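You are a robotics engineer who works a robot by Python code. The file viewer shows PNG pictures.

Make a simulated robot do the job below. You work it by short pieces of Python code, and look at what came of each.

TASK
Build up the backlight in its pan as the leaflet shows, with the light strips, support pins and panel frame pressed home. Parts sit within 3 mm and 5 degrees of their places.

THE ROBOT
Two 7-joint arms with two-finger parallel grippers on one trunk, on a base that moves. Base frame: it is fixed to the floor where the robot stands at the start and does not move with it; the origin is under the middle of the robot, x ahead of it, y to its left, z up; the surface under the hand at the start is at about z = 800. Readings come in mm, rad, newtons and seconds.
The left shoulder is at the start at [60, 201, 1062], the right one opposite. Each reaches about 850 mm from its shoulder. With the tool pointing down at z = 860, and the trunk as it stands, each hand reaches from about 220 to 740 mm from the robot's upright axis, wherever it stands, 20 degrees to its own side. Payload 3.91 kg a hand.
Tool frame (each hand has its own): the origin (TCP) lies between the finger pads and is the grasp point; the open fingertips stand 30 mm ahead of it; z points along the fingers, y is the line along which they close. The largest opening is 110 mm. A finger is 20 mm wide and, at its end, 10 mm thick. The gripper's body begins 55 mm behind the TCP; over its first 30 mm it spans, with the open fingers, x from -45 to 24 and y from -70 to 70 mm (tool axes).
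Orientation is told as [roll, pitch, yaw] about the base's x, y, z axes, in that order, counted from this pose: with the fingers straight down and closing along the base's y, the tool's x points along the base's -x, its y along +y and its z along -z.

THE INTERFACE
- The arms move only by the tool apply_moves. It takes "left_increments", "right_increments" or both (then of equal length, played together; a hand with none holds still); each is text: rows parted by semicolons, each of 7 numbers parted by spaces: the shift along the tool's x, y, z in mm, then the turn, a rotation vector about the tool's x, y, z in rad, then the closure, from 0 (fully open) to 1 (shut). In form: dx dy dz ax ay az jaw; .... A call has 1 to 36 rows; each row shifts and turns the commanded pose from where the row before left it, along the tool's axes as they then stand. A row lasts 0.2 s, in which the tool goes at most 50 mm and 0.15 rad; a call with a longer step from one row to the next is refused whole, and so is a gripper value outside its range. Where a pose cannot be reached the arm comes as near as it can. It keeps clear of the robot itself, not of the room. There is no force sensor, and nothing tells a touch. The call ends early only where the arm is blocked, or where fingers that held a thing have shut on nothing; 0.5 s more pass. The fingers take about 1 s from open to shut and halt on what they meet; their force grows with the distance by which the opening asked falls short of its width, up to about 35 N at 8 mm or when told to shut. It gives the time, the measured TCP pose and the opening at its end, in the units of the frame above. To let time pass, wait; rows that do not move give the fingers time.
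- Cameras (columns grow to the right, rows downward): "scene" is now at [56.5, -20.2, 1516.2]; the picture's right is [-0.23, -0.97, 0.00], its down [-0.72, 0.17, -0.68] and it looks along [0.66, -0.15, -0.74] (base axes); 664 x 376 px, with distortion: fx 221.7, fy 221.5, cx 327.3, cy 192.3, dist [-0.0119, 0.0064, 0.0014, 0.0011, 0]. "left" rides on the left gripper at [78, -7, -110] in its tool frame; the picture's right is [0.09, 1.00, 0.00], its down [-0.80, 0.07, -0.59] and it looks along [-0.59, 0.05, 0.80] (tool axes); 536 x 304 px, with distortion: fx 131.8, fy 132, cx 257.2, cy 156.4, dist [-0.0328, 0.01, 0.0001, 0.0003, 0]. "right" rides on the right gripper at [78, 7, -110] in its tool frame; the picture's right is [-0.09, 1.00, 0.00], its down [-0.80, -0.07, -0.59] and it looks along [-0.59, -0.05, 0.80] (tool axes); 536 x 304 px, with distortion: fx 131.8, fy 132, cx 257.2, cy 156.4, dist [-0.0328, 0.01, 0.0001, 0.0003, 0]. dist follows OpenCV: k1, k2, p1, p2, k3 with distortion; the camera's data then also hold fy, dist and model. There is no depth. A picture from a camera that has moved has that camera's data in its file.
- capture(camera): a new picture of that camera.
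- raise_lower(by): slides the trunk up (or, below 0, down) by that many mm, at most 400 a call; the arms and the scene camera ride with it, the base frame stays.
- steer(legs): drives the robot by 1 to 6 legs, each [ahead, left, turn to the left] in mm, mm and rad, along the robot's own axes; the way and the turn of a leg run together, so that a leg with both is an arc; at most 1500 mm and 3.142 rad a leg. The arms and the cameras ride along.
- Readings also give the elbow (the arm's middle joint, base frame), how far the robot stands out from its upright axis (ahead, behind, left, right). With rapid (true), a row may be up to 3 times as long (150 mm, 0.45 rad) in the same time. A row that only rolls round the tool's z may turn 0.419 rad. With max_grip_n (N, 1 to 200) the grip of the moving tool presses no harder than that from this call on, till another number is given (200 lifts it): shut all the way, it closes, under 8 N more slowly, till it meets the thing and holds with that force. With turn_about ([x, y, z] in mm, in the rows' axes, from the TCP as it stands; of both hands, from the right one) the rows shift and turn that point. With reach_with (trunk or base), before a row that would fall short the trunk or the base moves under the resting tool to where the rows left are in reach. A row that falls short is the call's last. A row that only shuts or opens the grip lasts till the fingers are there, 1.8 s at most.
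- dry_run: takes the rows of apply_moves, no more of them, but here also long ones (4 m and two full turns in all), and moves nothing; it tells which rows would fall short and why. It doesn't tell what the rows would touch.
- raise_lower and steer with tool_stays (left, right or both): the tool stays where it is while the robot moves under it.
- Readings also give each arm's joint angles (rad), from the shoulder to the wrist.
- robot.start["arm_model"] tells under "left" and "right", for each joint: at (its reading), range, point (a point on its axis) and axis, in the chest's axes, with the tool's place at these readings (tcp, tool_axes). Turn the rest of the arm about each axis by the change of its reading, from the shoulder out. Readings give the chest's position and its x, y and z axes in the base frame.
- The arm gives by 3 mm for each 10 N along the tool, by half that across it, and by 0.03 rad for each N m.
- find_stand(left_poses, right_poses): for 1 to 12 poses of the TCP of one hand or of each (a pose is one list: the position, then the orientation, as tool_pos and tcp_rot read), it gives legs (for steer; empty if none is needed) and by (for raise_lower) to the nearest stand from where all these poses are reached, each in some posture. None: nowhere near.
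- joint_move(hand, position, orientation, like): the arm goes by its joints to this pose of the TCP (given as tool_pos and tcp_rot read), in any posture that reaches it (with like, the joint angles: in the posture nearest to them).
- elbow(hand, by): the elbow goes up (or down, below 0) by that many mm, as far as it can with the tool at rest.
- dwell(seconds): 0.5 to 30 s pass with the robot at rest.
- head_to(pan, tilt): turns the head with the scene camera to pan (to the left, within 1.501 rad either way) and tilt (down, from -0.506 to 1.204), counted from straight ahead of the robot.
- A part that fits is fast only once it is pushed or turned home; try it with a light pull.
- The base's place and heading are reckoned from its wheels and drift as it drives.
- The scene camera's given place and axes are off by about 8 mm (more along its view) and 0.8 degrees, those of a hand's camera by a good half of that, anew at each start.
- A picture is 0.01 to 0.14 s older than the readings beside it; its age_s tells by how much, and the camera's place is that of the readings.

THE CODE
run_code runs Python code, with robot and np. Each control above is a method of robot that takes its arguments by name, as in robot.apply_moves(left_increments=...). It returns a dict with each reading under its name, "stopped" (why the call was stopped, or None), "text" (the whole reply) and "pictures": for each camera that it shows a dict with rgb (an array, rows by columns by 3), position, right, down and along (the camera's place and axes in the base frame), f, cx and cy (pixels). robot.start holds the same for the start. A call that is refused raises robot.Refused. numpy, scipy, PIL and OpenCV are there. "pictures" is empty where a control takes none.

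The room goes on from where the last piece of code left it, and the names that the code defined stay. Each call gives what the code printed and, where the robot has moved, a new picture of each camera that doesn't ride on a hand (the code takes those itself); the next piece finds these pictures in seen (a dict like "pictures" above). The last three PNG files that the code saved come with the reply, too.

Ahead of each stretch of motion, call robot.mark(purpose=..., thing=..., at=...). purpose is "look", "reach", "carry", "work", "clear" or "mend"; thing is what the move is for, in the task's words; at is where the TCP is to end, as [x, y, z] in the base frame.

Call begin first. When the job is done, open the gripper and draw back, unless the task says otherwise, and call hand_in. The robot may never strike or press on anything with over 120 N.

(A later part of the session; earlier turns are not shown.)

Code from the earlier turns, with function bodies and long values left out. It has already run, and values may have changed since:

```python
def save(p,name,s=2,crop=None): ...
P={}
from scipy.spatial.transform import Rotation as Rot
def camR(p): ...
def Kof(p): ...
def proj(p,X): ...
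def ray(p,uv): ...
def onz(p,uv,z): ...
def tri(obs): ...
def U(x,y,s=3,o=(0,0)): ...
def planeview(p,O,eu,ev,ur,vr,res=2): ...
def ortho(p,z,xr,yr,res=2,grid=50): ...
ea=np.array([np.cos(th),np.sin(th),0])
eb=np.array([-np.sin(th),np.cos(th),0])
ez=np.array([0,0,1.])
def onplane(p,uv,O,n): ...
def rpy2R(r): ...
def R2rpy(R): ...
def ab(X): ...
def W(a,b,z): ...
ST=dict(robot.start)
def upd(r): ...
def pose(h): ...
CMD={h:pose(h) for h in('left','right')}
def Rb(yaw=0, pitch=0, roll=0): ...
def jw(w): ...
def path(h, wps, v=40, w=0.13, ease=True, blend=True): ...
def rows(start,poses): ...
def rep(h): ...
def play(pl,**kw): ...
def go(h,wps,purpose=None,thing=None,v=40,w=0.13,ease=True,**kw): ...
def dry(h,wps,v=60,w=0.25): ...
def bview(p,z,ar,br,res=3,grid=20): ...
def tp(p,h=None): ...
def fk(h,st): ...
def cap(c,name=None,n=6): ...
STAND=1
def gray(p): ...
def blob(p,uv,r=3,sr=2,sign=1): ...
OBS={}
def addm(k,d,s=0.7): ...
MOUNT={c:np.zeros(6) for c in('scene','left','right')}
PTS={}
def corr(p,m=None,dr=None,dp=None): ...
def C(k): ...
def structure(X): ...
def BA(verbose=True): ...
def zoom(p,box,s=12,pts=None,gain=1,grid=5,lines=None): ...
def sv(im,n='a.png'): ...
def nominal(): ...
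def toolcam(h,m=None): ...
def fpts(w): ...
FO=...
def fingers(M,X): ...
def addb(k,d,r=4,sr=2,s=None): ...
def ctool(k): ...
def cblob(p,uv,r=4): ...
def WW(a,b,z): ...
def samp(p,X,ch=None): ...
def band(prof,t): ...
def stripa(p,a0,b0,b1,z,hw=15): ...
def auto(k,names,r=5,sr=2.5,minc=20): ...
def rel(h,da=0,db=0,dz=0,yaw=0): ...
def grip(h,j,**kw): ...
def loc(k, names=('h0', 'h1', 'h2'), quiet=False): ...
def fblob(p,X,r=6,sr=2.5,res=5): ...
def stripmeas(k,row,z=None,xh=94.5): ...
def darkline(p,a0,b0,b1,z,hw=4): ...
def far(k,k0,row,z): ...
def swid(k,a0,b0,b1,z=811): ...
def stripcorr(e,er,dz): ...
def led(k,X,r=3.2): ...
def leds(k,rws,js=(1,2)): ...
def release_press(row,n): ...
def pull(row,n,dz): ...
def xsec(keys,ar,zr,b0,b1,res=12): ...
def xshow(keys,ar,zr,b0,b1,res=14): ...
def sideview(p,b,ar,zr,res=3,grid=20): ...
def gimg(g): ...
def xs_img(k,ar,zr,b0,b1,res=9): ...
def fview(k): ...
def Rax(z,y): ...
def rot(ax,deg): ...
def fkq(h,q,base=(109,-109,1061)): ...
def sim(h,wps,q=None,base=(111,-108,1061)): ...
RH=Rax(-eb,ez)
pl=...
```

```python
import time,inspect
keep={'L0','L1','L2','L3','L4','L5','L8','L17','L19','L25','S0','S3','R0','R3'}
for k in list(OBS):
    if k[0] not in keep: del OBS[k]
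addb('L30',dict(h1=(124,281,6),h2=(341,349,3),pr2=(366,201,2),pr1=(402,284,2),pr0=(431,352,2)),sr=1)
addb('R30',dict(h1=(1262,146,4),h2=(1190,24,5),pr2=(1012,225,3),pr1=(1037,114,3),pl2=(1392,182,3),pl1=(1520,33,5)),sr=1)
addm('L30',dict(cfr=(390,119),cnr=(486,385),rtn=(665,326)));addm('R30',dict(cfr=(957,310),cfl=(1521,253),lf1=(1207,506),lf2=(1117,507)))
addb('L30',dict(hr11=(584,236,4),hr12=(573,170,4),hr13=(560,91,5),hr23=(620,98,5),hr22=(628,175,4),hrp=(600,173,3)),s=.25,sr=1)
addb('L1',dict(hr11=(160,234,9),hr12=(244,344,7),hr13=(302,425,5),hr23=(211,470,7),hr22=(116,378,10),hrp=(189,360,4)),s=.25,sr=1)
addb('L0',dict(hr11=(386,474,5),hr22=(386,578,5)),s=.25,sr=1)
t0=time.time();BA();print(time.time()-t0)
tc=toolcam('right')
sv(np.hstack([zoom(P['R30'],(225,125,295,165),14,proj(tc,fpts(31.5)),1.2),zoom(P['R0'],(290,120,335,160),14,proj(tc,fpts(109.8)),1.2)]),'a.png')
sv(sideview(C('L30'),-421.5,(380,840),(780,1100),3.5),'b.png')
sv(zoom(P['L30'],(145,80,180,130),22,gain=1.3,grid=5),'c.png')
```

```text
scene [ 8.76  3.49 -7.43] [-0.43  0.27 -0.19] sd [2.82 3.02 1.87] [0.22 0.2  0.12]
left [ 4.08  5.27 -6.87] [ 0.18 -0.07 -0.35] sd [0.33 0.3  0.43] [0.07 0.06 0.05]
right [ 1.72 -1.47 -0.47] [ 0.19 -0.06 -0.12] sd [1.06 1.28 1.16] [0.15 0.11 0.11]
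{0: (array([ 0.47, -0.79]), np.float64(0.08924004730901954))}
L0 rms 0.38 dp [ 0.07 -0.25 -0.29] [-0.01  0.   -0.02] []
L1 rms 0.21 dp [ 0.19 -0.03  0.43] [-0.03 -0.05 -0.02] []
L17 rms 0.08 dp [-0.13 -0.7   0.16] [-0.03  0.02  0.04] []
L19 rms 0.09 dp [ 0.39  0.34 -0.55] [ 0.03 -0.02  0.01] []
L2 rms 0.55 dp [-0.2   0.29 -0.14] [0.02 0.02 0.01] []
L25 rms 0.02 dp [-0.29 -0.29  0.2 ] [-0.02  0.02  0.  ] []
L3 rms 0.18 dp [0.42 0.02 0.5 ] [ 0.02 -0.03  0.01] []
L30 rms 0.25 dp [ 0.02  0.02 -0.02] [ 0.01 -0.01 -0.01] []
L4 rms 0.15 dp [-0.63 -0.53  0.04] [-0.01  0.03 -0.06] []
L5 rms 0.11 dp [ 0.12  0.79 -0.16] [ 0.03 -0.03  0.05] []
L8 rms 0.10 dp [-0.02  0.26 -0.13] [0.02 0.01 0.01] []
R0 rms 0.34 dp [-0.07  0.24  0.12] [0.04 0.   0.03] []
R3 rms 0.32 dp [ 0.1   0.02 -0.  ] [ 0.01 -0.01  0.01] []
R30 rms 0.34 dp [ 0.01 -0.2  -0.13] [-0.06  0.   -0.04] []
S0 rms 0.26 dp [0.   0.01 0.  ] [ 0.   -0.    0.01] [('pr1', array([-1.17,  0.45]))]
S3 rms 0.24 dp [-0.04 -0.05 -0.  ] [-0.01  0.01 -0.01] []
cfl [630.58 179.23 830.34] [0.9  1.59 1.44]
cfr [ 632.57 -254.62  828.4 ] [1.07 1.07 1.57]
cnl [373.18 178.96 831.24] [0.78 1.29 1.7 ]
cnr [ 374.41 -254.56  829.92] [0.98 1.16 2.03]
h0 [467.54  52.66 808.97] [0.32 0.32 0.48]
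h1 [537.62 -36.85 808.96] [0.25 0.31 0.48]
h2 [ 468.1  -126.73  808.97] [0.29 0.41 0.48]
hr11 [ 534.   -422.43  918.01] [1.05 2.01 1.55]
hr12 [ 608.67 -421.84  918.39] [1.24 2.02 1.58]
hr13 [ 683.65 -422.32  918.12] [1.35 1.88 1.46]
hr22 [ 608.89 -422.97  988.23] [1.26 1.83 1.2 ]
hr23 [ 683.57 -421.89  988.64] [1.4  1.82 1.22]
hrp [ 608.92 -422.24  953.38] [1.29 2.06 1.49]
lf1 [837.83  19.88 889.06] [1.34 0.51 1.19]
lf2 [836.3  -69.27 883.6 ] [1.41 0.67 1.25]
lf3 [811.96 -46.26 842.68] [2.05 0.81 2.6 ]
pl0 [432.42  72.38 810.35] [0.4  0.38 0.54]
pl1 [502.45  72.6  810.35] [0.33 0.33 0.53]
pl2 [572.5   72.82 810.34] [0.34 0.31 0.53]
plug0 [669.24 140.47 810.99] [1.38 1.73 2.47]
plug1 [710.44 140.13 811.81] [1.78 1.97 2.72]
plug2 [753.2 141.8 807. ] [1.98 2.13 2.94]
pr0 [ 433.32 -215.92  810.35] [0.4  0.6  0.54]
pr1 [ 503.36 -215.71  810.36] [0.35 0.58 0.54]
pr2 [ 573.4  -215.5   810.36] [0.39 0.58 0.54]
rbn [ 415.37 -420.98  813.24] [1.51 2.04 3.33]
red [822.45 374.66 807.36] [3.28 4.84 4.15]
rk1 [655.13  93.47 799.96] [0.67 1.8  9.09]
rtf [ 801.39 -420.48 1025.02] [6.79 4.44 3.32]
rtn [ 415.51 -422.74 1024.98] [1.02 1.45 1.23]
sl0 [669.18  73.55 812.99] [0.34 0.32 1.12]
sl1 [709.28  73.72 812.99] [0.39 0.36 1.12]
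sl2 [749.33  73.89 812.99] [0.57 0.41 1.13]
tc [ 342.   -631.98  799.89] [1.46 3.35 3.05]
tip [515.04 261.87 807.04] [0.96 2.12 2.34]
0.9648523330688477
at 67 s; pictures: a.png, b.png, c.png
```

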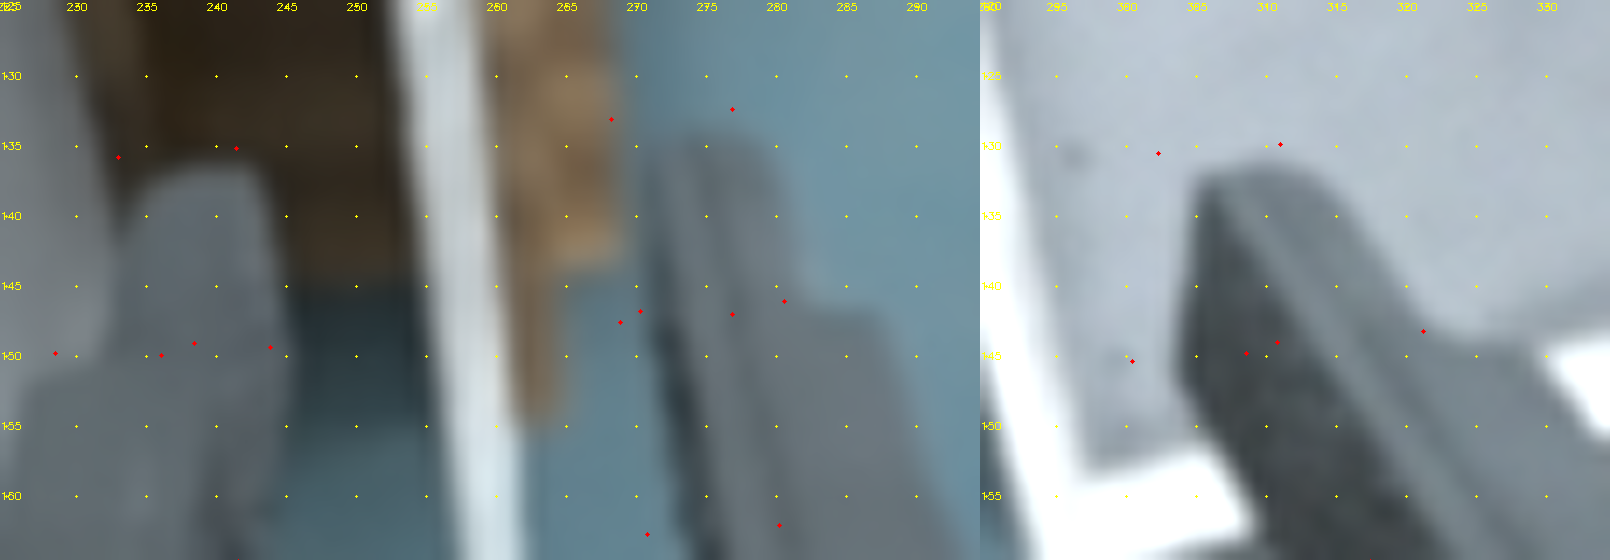

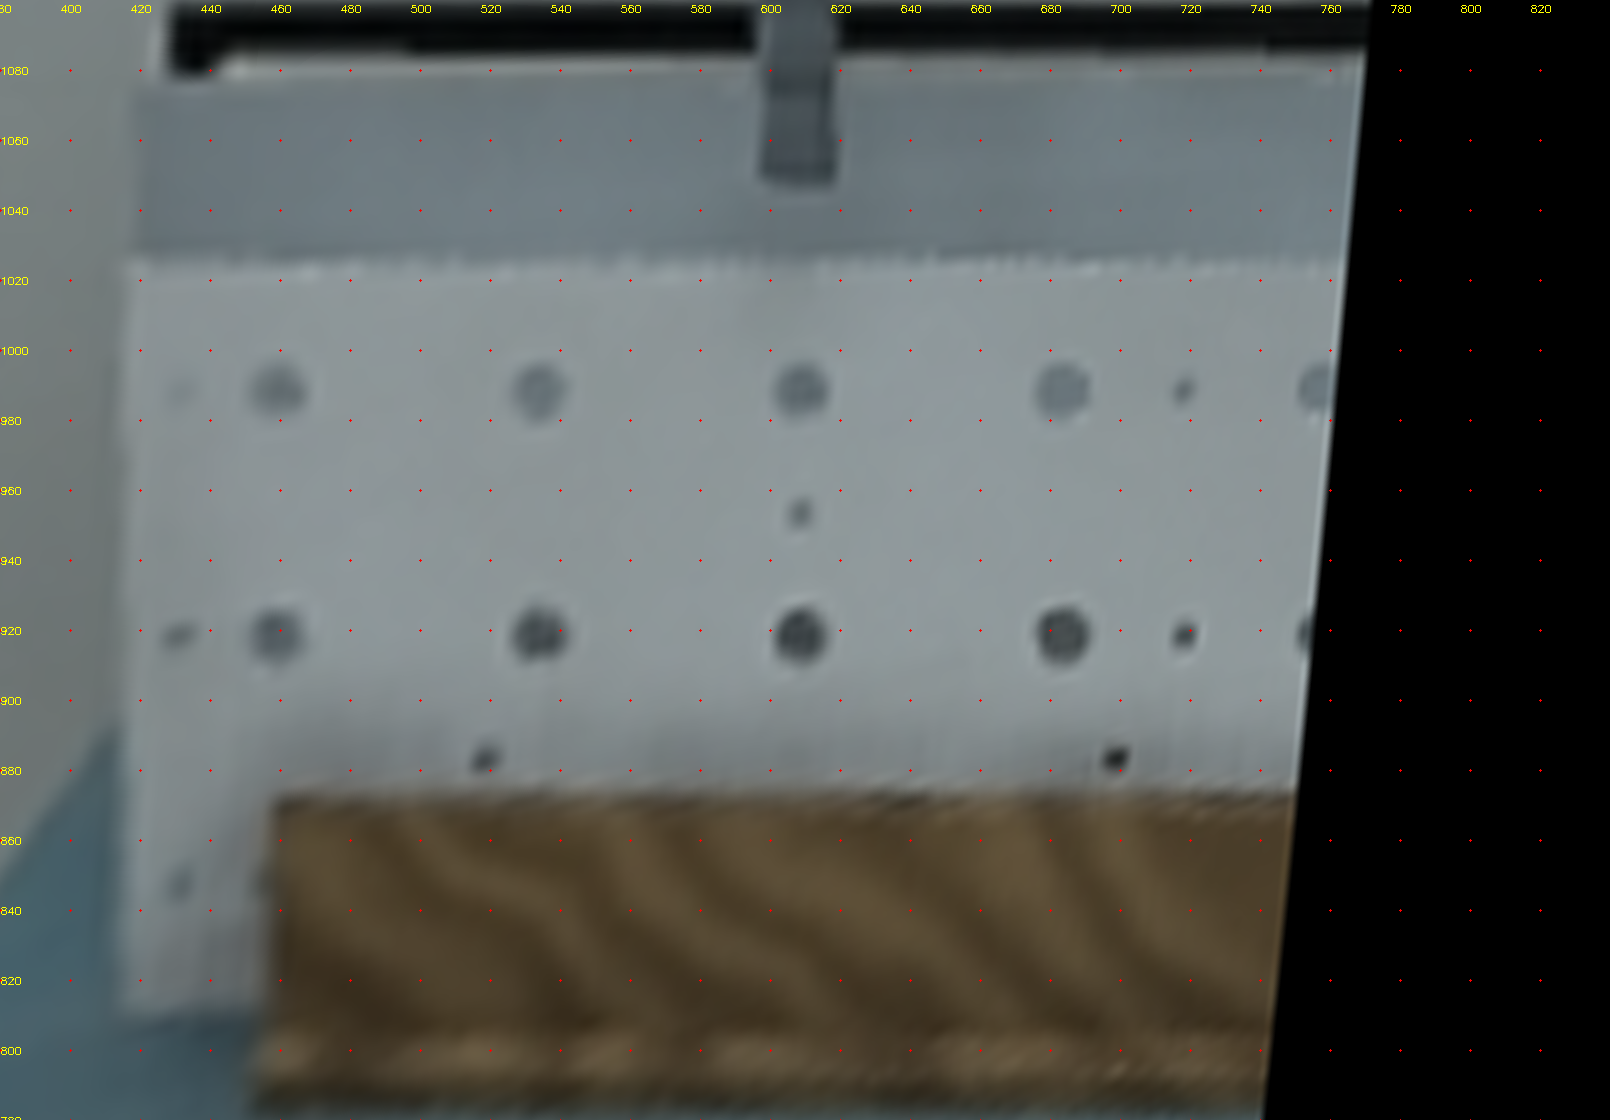

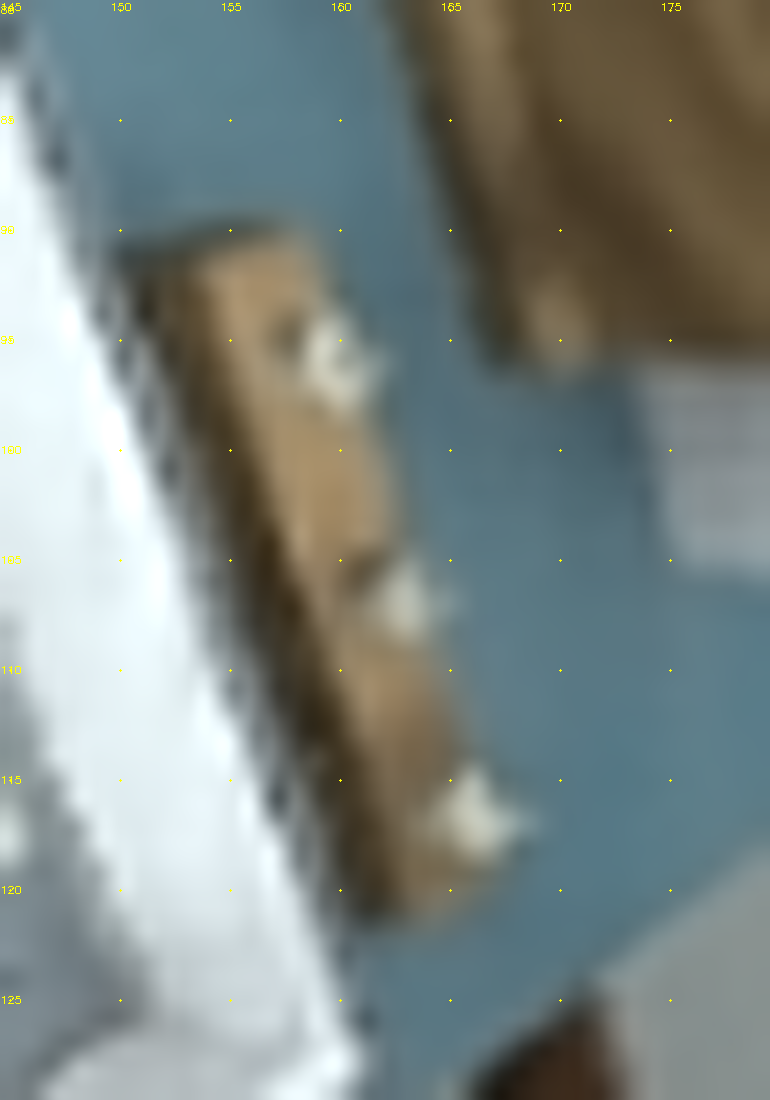

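```python
FO['right']=[([10,-1,31.5],(243.0,136.3)),([-10,-1,31.5],(245.7,150.3)),([10,1,31.5],(270.8,134.4)),([10,1,109.8],(305.0,131.8)),([-10,1,109.8],(303.4,146.2))]
nominal();BA(False);print(MOUNT['right'],ab(ctool('R30')[0]))
for v,u in[(5,239.5),(80,247.5),(130,253.2),(160,256.8)]: print(ab(onz(C('R30'),(u,v),1025)))
print(ab(PTS['hr12']),ab(PTS['hr22']))
go('right',[(W(608,-422.3,1037.5),Rb(0,0.3))],'reach','reflector sheet',v=20)
grip('right',1)
cap('left','L31');cap('right','R31')
if ST['right_width']<4:
    go('right',[rel('right',0,0,85)],'carry','reflector sheet',v=25)
    save(cap('left','L32'),'a.png',3);save(cap('right','R32'),'b.png',3)
```

```text
[-1.33 -2.79 -0.02  0.    0.    0.  ] [ 607.95 -418.95 1083.96]
[ 487.05 -424.   1025.  ]
[ 544.34 -424.46 1025.  ]
[ 605.   -424.46 1025.  ]
[ 657.6  -424.19 1025.  ]
[ 608.61 -422.77  917.69] [ 608.84 -423.82  987.68]
right abz [ 609.21 -422.88 1036.8 ] err [ 1.21 -0.58 -0.7 ] rot err deg [ 0.17 -0.01  0.01] w 31.5 q [0.202, 0.429, 0.127, 1.454, -0.419, 1.26, 0.052] chest [135.4, -73.9, 1060.8] t 68.4 stopped None
right abz [ 609.04 -422.74 1036.5 ] err [ 1.04 -0.44 -1.  ] rot err deg [ 0.11 -0.01  0.01] w 1.1 q [0.202, 0.429, 0.127, 1.454, -0.421, 1.262, 0.054] chest [135.4, -73.9, 1060.8] t 69.4 stopped None
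right abz [ 606.87 -420.39 1121.1 ] err [-1.13  1.91 -1.4 ] rot err deg [ 0.17 -0.01  0.01] w 1.2 q [0.141, 0.375, 0.143, 1.276, -0.4, 1.503, 0.033] chest [135.4, -73.9, 1060.8] t 70.8 stopped None
at 71 s; pictures: scene, a.png, b.png
```

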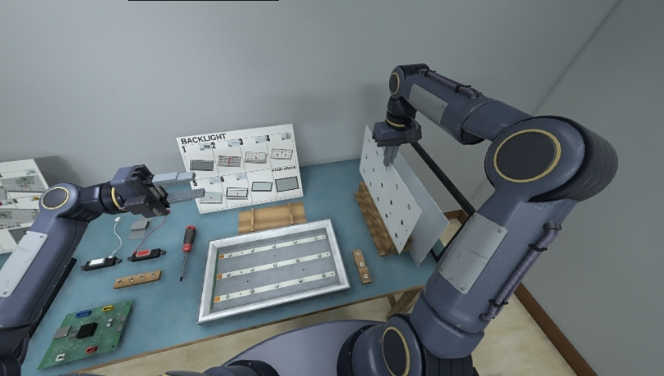

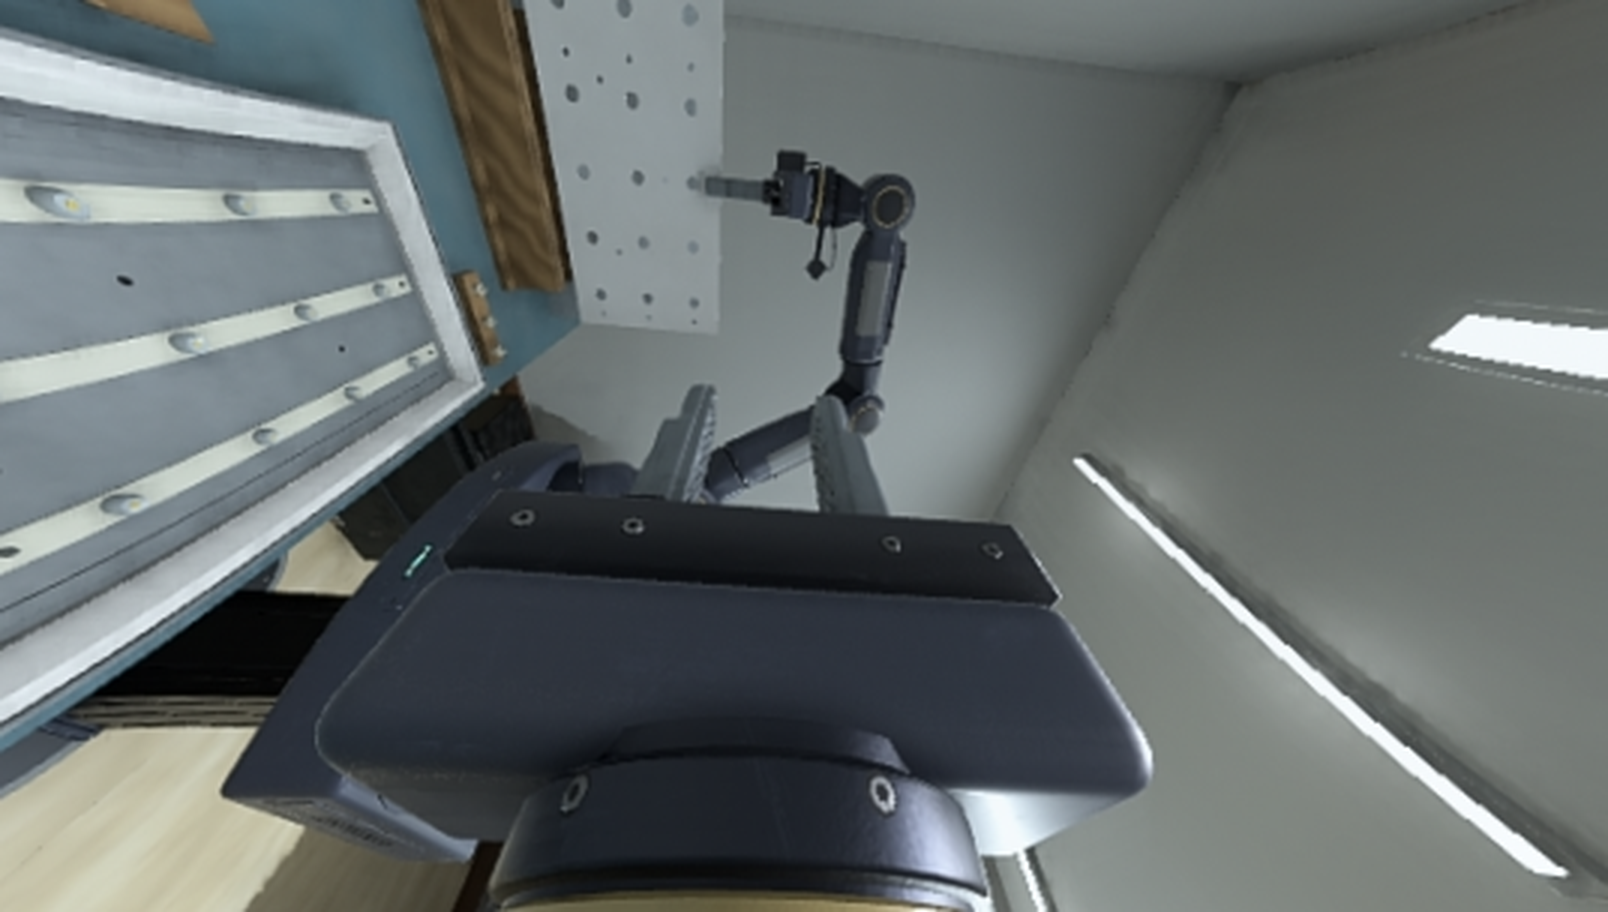

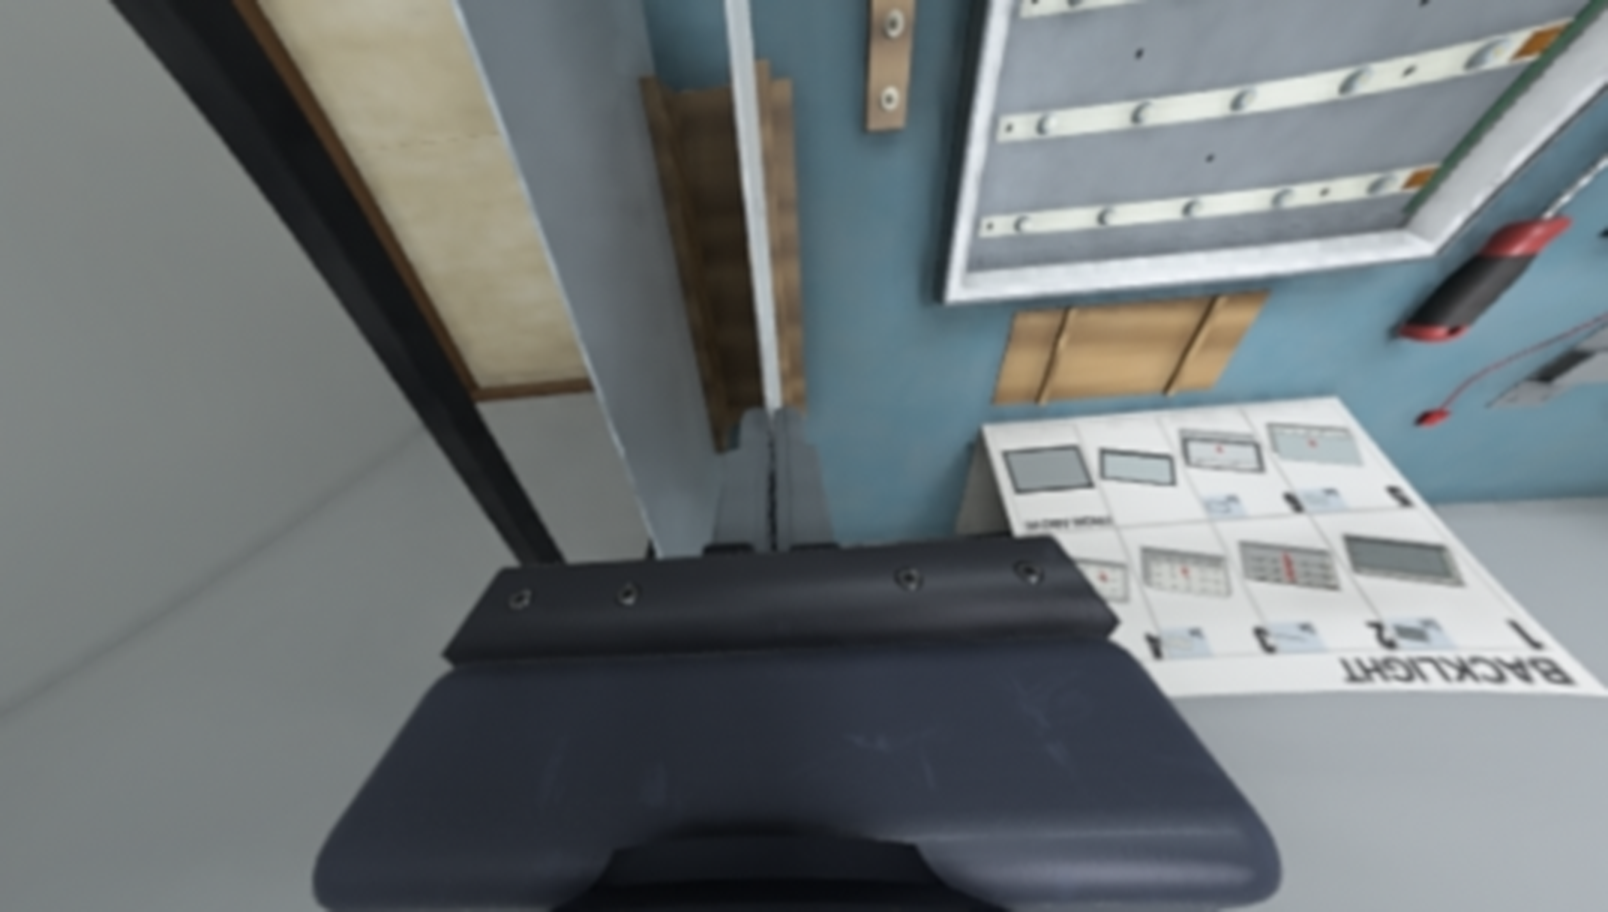

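```python
go('right',[(W(540,-230,1182),Rax(eb,ez))],'carry','reflector sheet',v=30,w=.12)
for c in('left','right','scene'): save(cap(c,c[0].upper()+'33'),c+'.png',3)
```

```text
right abz [ 539.23 -229.69 1182.9 ] err [-0.77  0.31  0.9 ] rot err deg [ 0.01 -0.06 -0.16] w 1.2 q [0.567, 0.346, 0.435, 1.792, 1.073, 1.443, -0.525] chest [136.1, -75.2, 1061.5] t 74.5 stopped None
at 74 s; pictures: scene, left.png, right.png, scene.png
```

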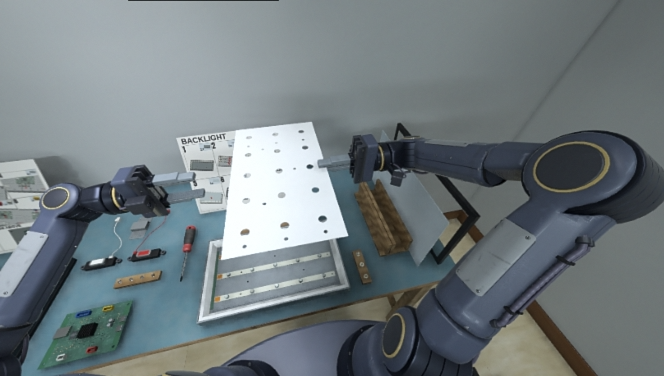

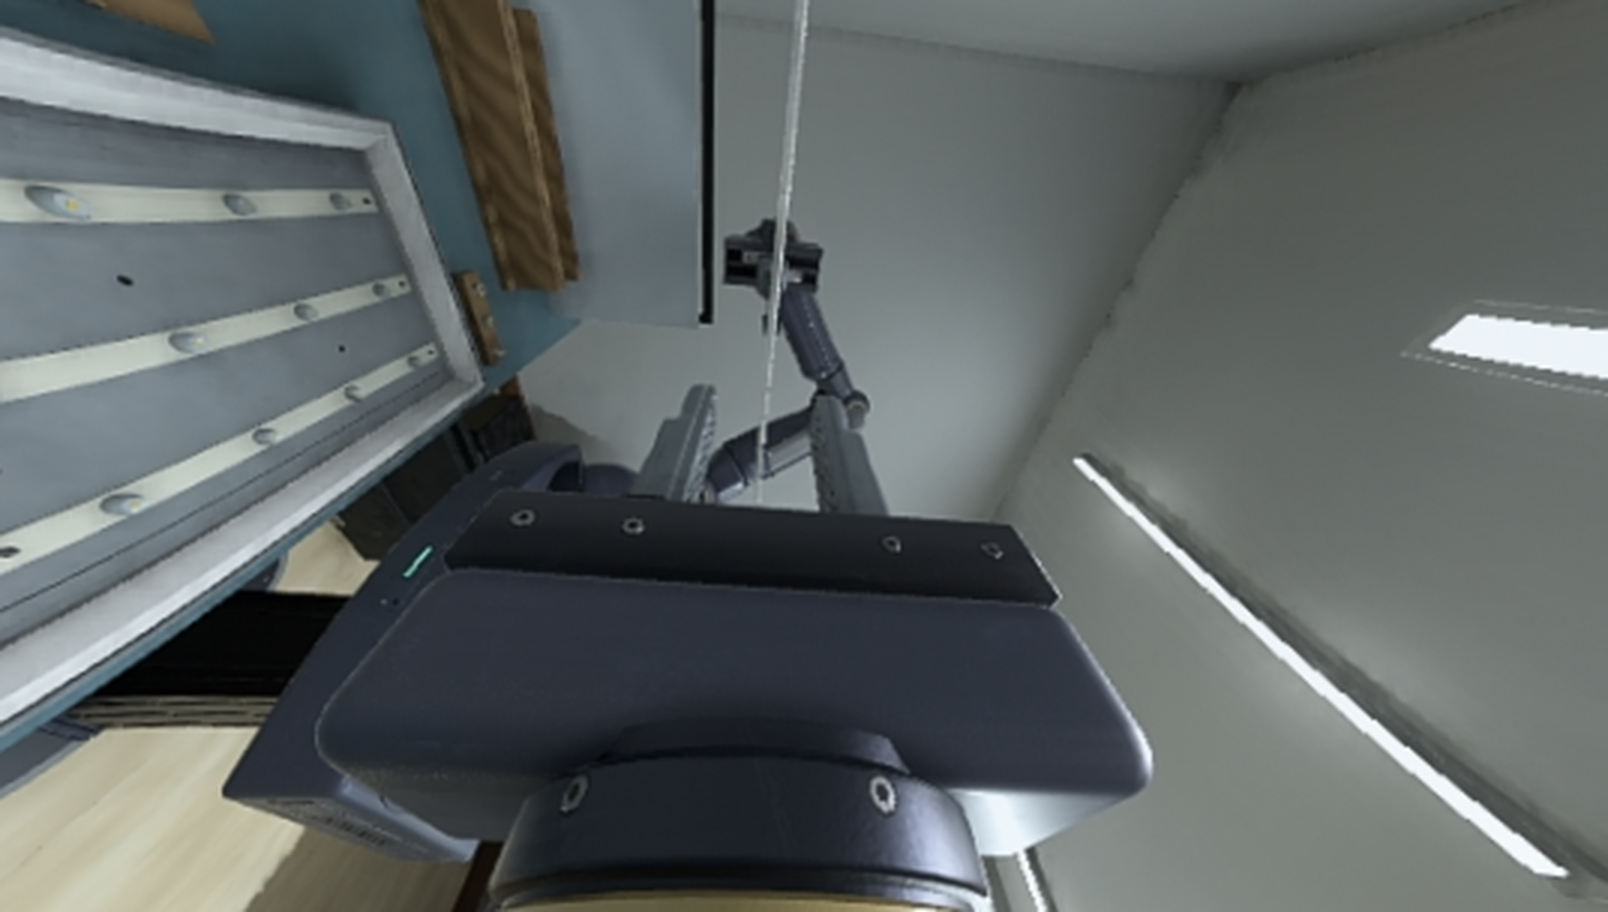

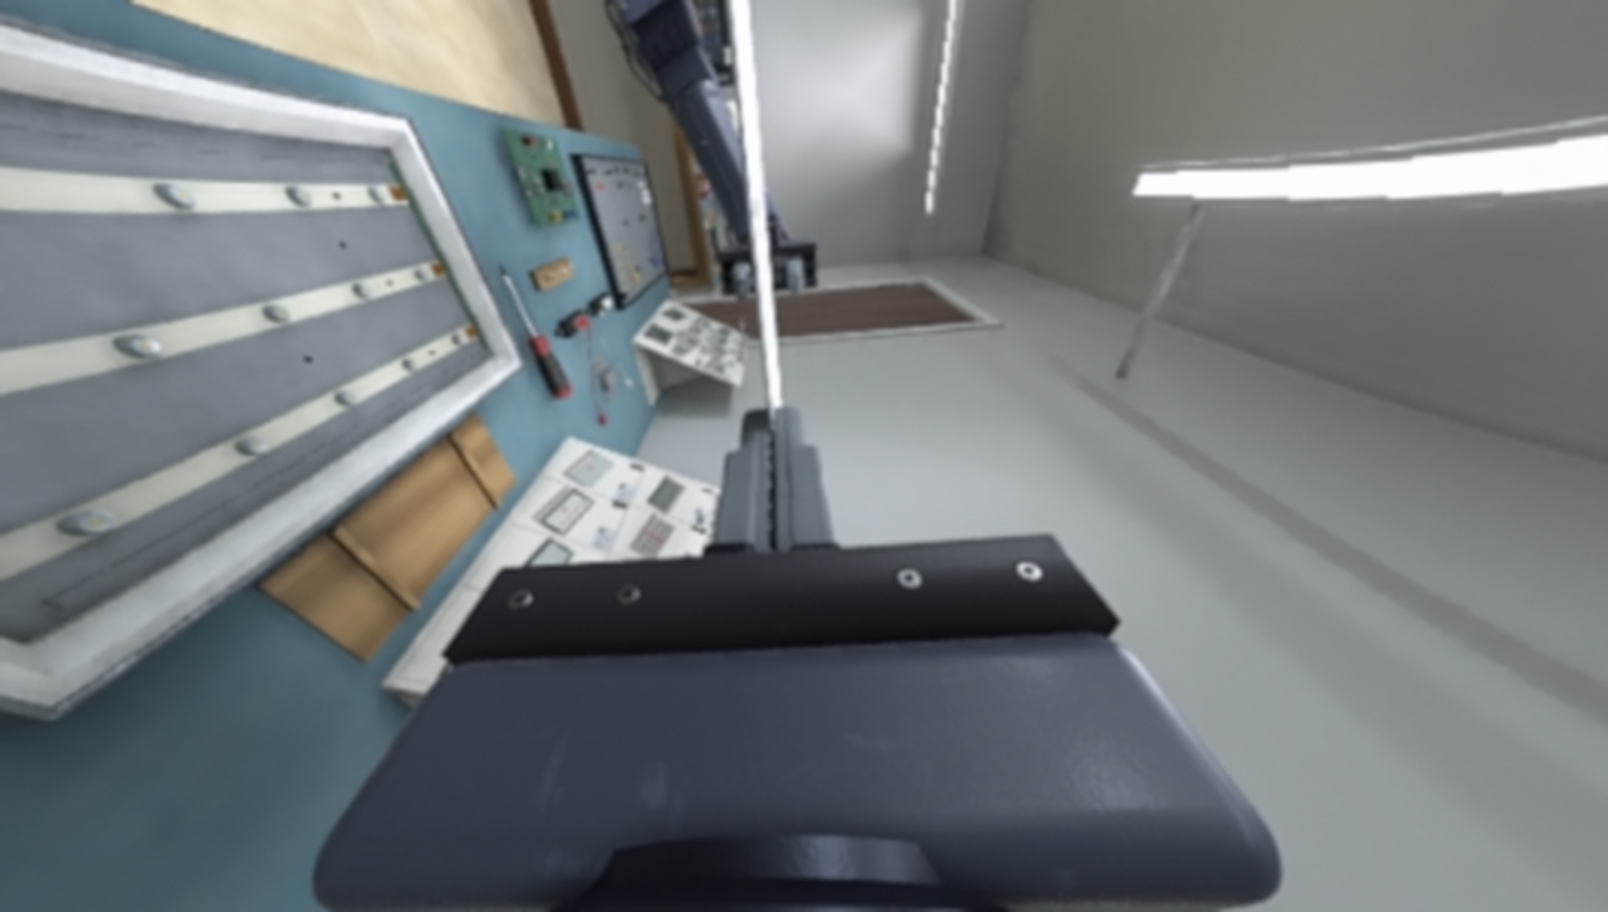

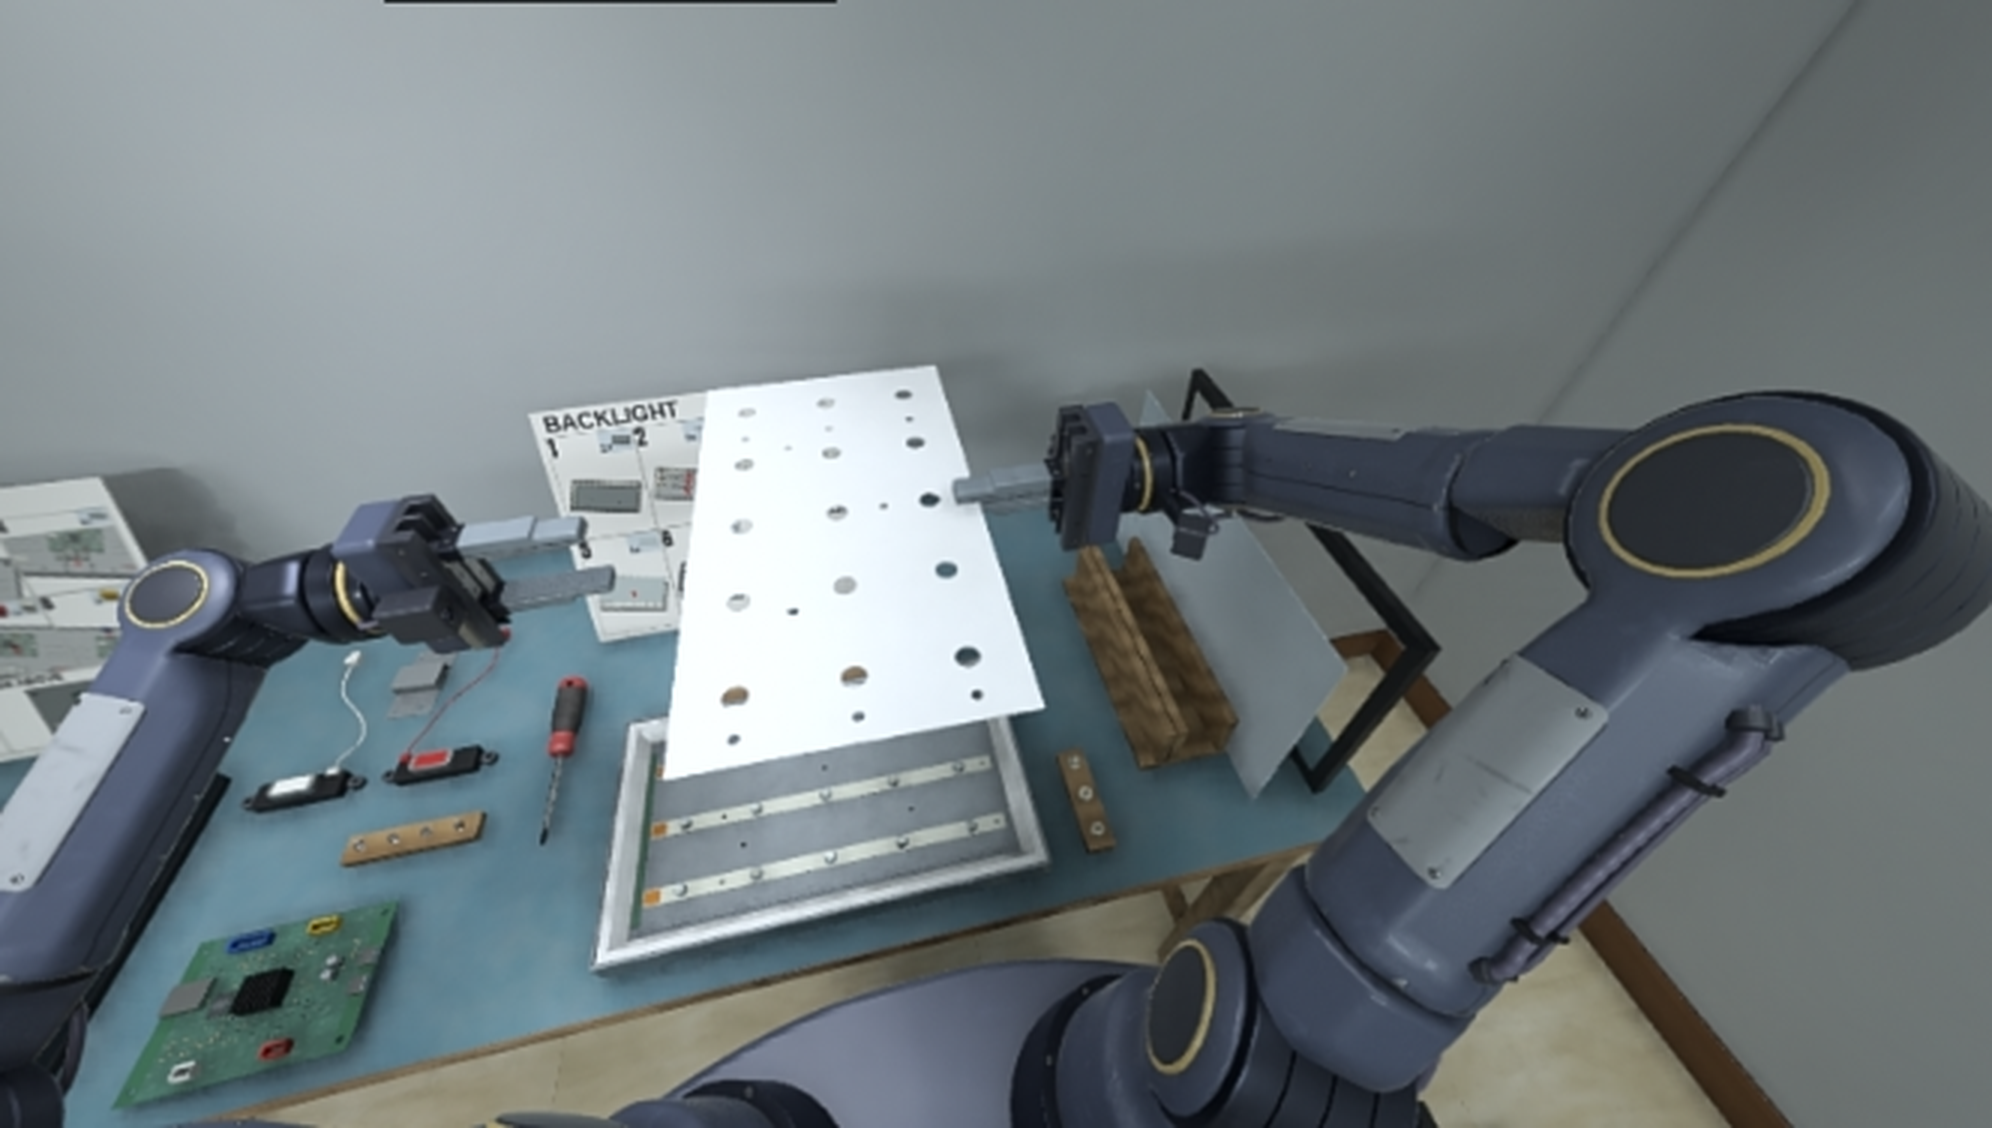

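```python
for xy in[(707,390),(936,365),(1045,708),(664,780)]: print(ab(onz(C('S33'),U(*xy),1182)))
for xy in[(793,5),(808,5),(762,450)]: print(ab(onplane(C('L33'),U(*xy),-4*eb,eb)))
go('left',[(W(539.5,11.5,1181),rot(ea,.3)@RH,jw(16))],'reach','reflector sheet',v=25)
grip('left',1)
for c in('left','right','scene'): cap(c,c[0].upper()+'34')
sv(bview(C('S34'),1182,(320,760),(-260,80),2.5),'a.png');save(P['L34'],'b.png',2)
```

```text
[ 738.22   -5.35 1182.  ]
[ 736.22 -219.72 1182.  ]
[ 346.58 -216.03 1182.  ]
[ 347.91   -3.68 1182.  ]
[ 671.18   -4.   1178.99]
[ 671.68   -4.   1184.43]
[ 476.62   -4.   1182.75]
left abz [ 538.86   12.35 1178.  ] err [-0.64  0.85 -3.  ] rot err deg [-0.31  0.12 -0.24] w 15.8 q [1.093, 1.243, 1.794, 1.785, -0.18, 0.949, -2.681] chest [136.2, -75.3, 1061.5] t 75.8 stopped None
left abz [ 539.16   12.69 1178.2 ] err [-0.34  1.19 -2.8 ] rot err deg [-0.77  0.17 -0.18] w 0.7 q [1.093, 1.25, 1.794, 1.787, -0.178, 0.948, -2.684] chest [136.2, -75.3, 1061.5] t 76.6 stopped None
at 77 s; pictures: scene, a.png, b.png
```

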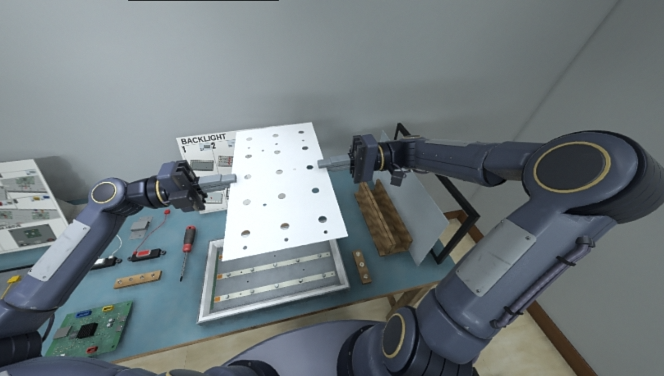

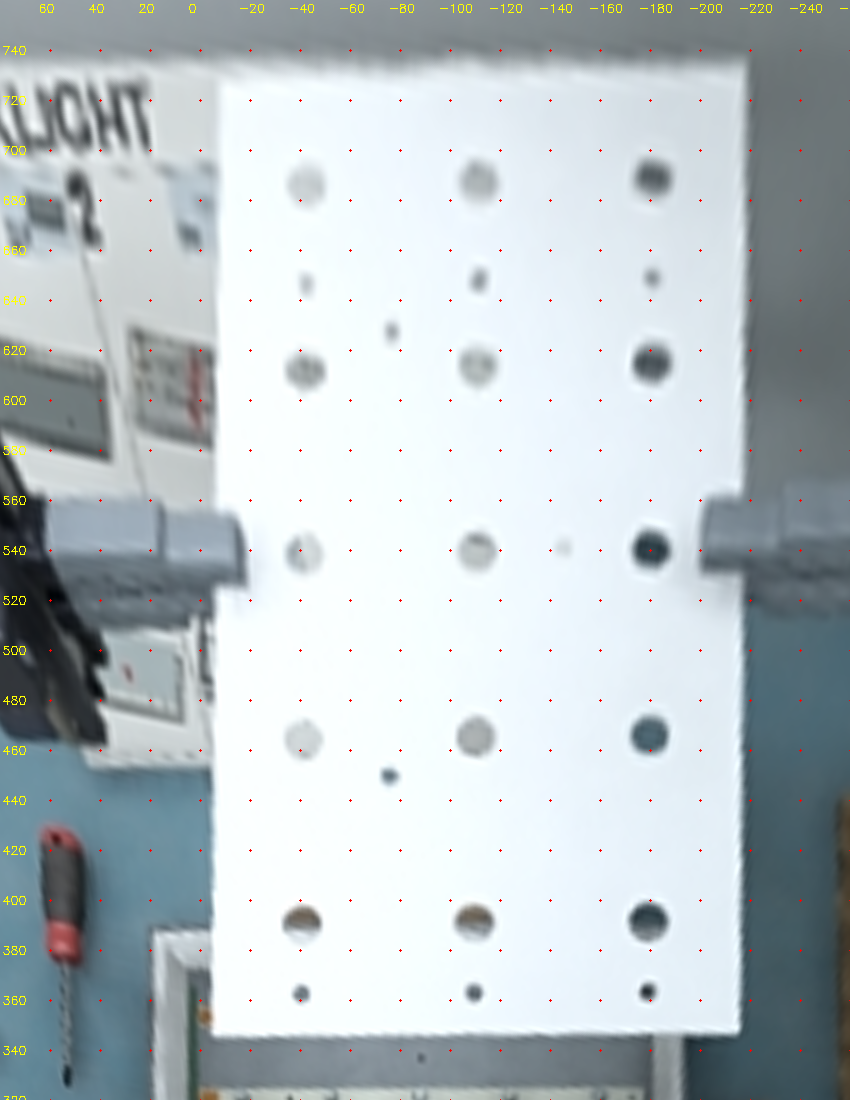

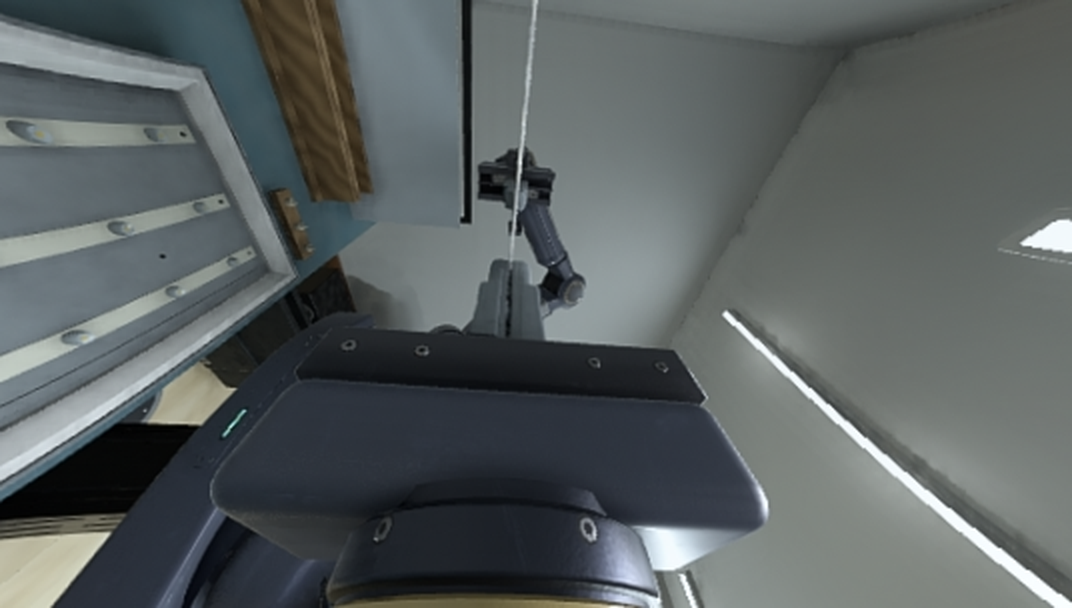

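```python
robot.mark(purpose='clear',thing='reflector sheet',at=[float(x) for x in W(560,-340,1160)])
grip('right',jw(24))
cap('left','L35');cap('scene','S35')
for k in('L34','L35'):
    g=gray(P[k])[15,255:280];print(np.round(g))
RP=rot(eb,10)@Rax(ea,ez)
for sh in(190,240,310):
    dry('left',[(W(385+sh,-36,900),RP),(W(381+sh,-36,853),RP),(W(340+sh,-36,860),RP)])
    sim('left',[(W(381+sh,-36,853),RP)])
```

```text
right abz [ 539.55 -229.26 1183.7 ] err [-0.45  0.74  1.7 ] rot err deg [-0.1   0.06 -0.1 ] w 24.0 q [0.565, 0.344, 0.435, 1.791, 1.07, 1.442, -0.522] chest [136.2, -75.3, 1061.5] t 77.4 stopped None
[111. 112. 111. 111. 111. 111. 111. 110. 108. 120. 152. 171. 132. 108. 111. 112. 111. 111. 111. 111. 111. 111. 111. 111. 110.]
[114. 113. 114. 113. 114. 114. 111. 115. 137. 133. 157. 182. 130. 110. 112. 113. 113. 112. 112. 112. 112. 112. 112. 112. 112.]
8 every row is in reach
left [ 0.7   1.79  0.79  2.2  -0.45 -1.71 -3.02] margin -0.02 elbow [417.95 270.79 918.89] wrist [369.12 -35.85 888.65] err 0.0
8 every row is in reach
left [ 0.65  1.71  0.84  2.07 -0.34 -1.58 -2.95] margin 0.05 elbow [432.12 270.38 946.78] wrist [419.12 -35.85 888.65] err 0.0
8 every row is in reach
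left [ 0.57  1.64  0.88  1.87 -0.24 -1.39 -2.88] margin 0.12 elbow [448.62 260.98 975.72] wrist [489.12 -35.85 888.66] err 0.0
at 77 s; pictures: scene
```

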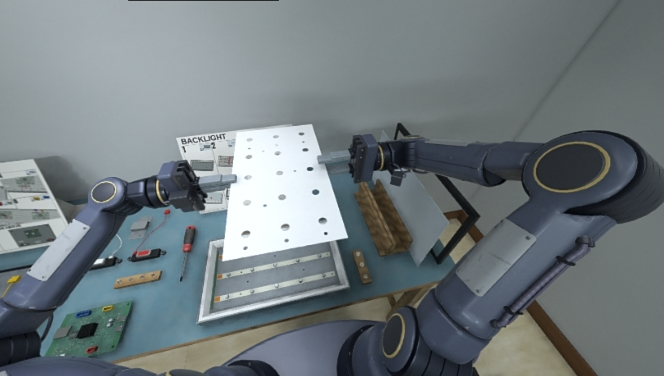

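```python
go('right',[(W(542,-275,1182),None,None,30),(W(600,-345,1165),Rb(0,-15),jw(28))],'clear','reflector sheet',w=.14)
cap('right','R36');cap('scene','S36');cap('left','L36')
def steer(legs,purpose,thing,h):
    global STAND
    o=np.array(ST['robot x, y, heading']);Q0=rot(ez,np.degrees(o[2]))
    robot.mark(purpose=purpose,thing=thing,at=[float(x) for x in CMD[h][0]+Q0@[legs[0][0],legs[0][1],0]])
    r=robot.steer(legs=legs);upd(r);n=np.array(ST['robot x, y, heading']);Q=rot(ez,np.degrees(n[2]-o[2]))
    for hh in CMD: CMD[hh]=(Q@(CMD[hh][0]-[o[0],o[1],0])+[n[0],n[1],0],Q@CMD[hh][1]);rep(hh)
    STAND+=1;print(ab([n[0],n[1],0]),n[2],r['stopped'])
steer([[-280,0,0]],'carry','reflector sheet','left')
for c in('left','right','scene'): save(cap(c,c[0].upper()+'37'),c+'.png',2)
```

```text
right abz [ 599.37 -341.36 1165.4 ] err [-0.63  3.64  0.4 ] rot err deg [-0.22 -0.41  0.07] w 27.1 q [0.075, 0.208, 0.311, 1.48, -0.48, 1.29, 0.279] chest [136.2, -75.1, 1061.5] t 80.6 stopped None
left abz [ 261.99    6.82 1177.8 ] err [ 1.67  0.37 -3.2 ] rot err deg [-0.31  0.29 -0.7 ] w 0.6 q [1.091, 1.243, 1.791, 1.782, -0.182, 0.953, -2.681] chest [-133.8, -152.0, 1061.0] t 82.7 stopped None
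right abz [ 320.78 -350.26 1163.9 ] err [-0.76 -0.33 -1.1 ] rot err deg [-0.11 -0.18 -0.36] w 27.1 q [0.075, 0.211, 0.311, 1.478, -0.48, 1.29, 0.279] chest [-133.8, -152.0, 1061.0] t 82.7 stopped None
[-170.82 -115.52    0.  ] 0.268 None
at 83 s; pictures: scene, left.png, right.png, scene.png
```

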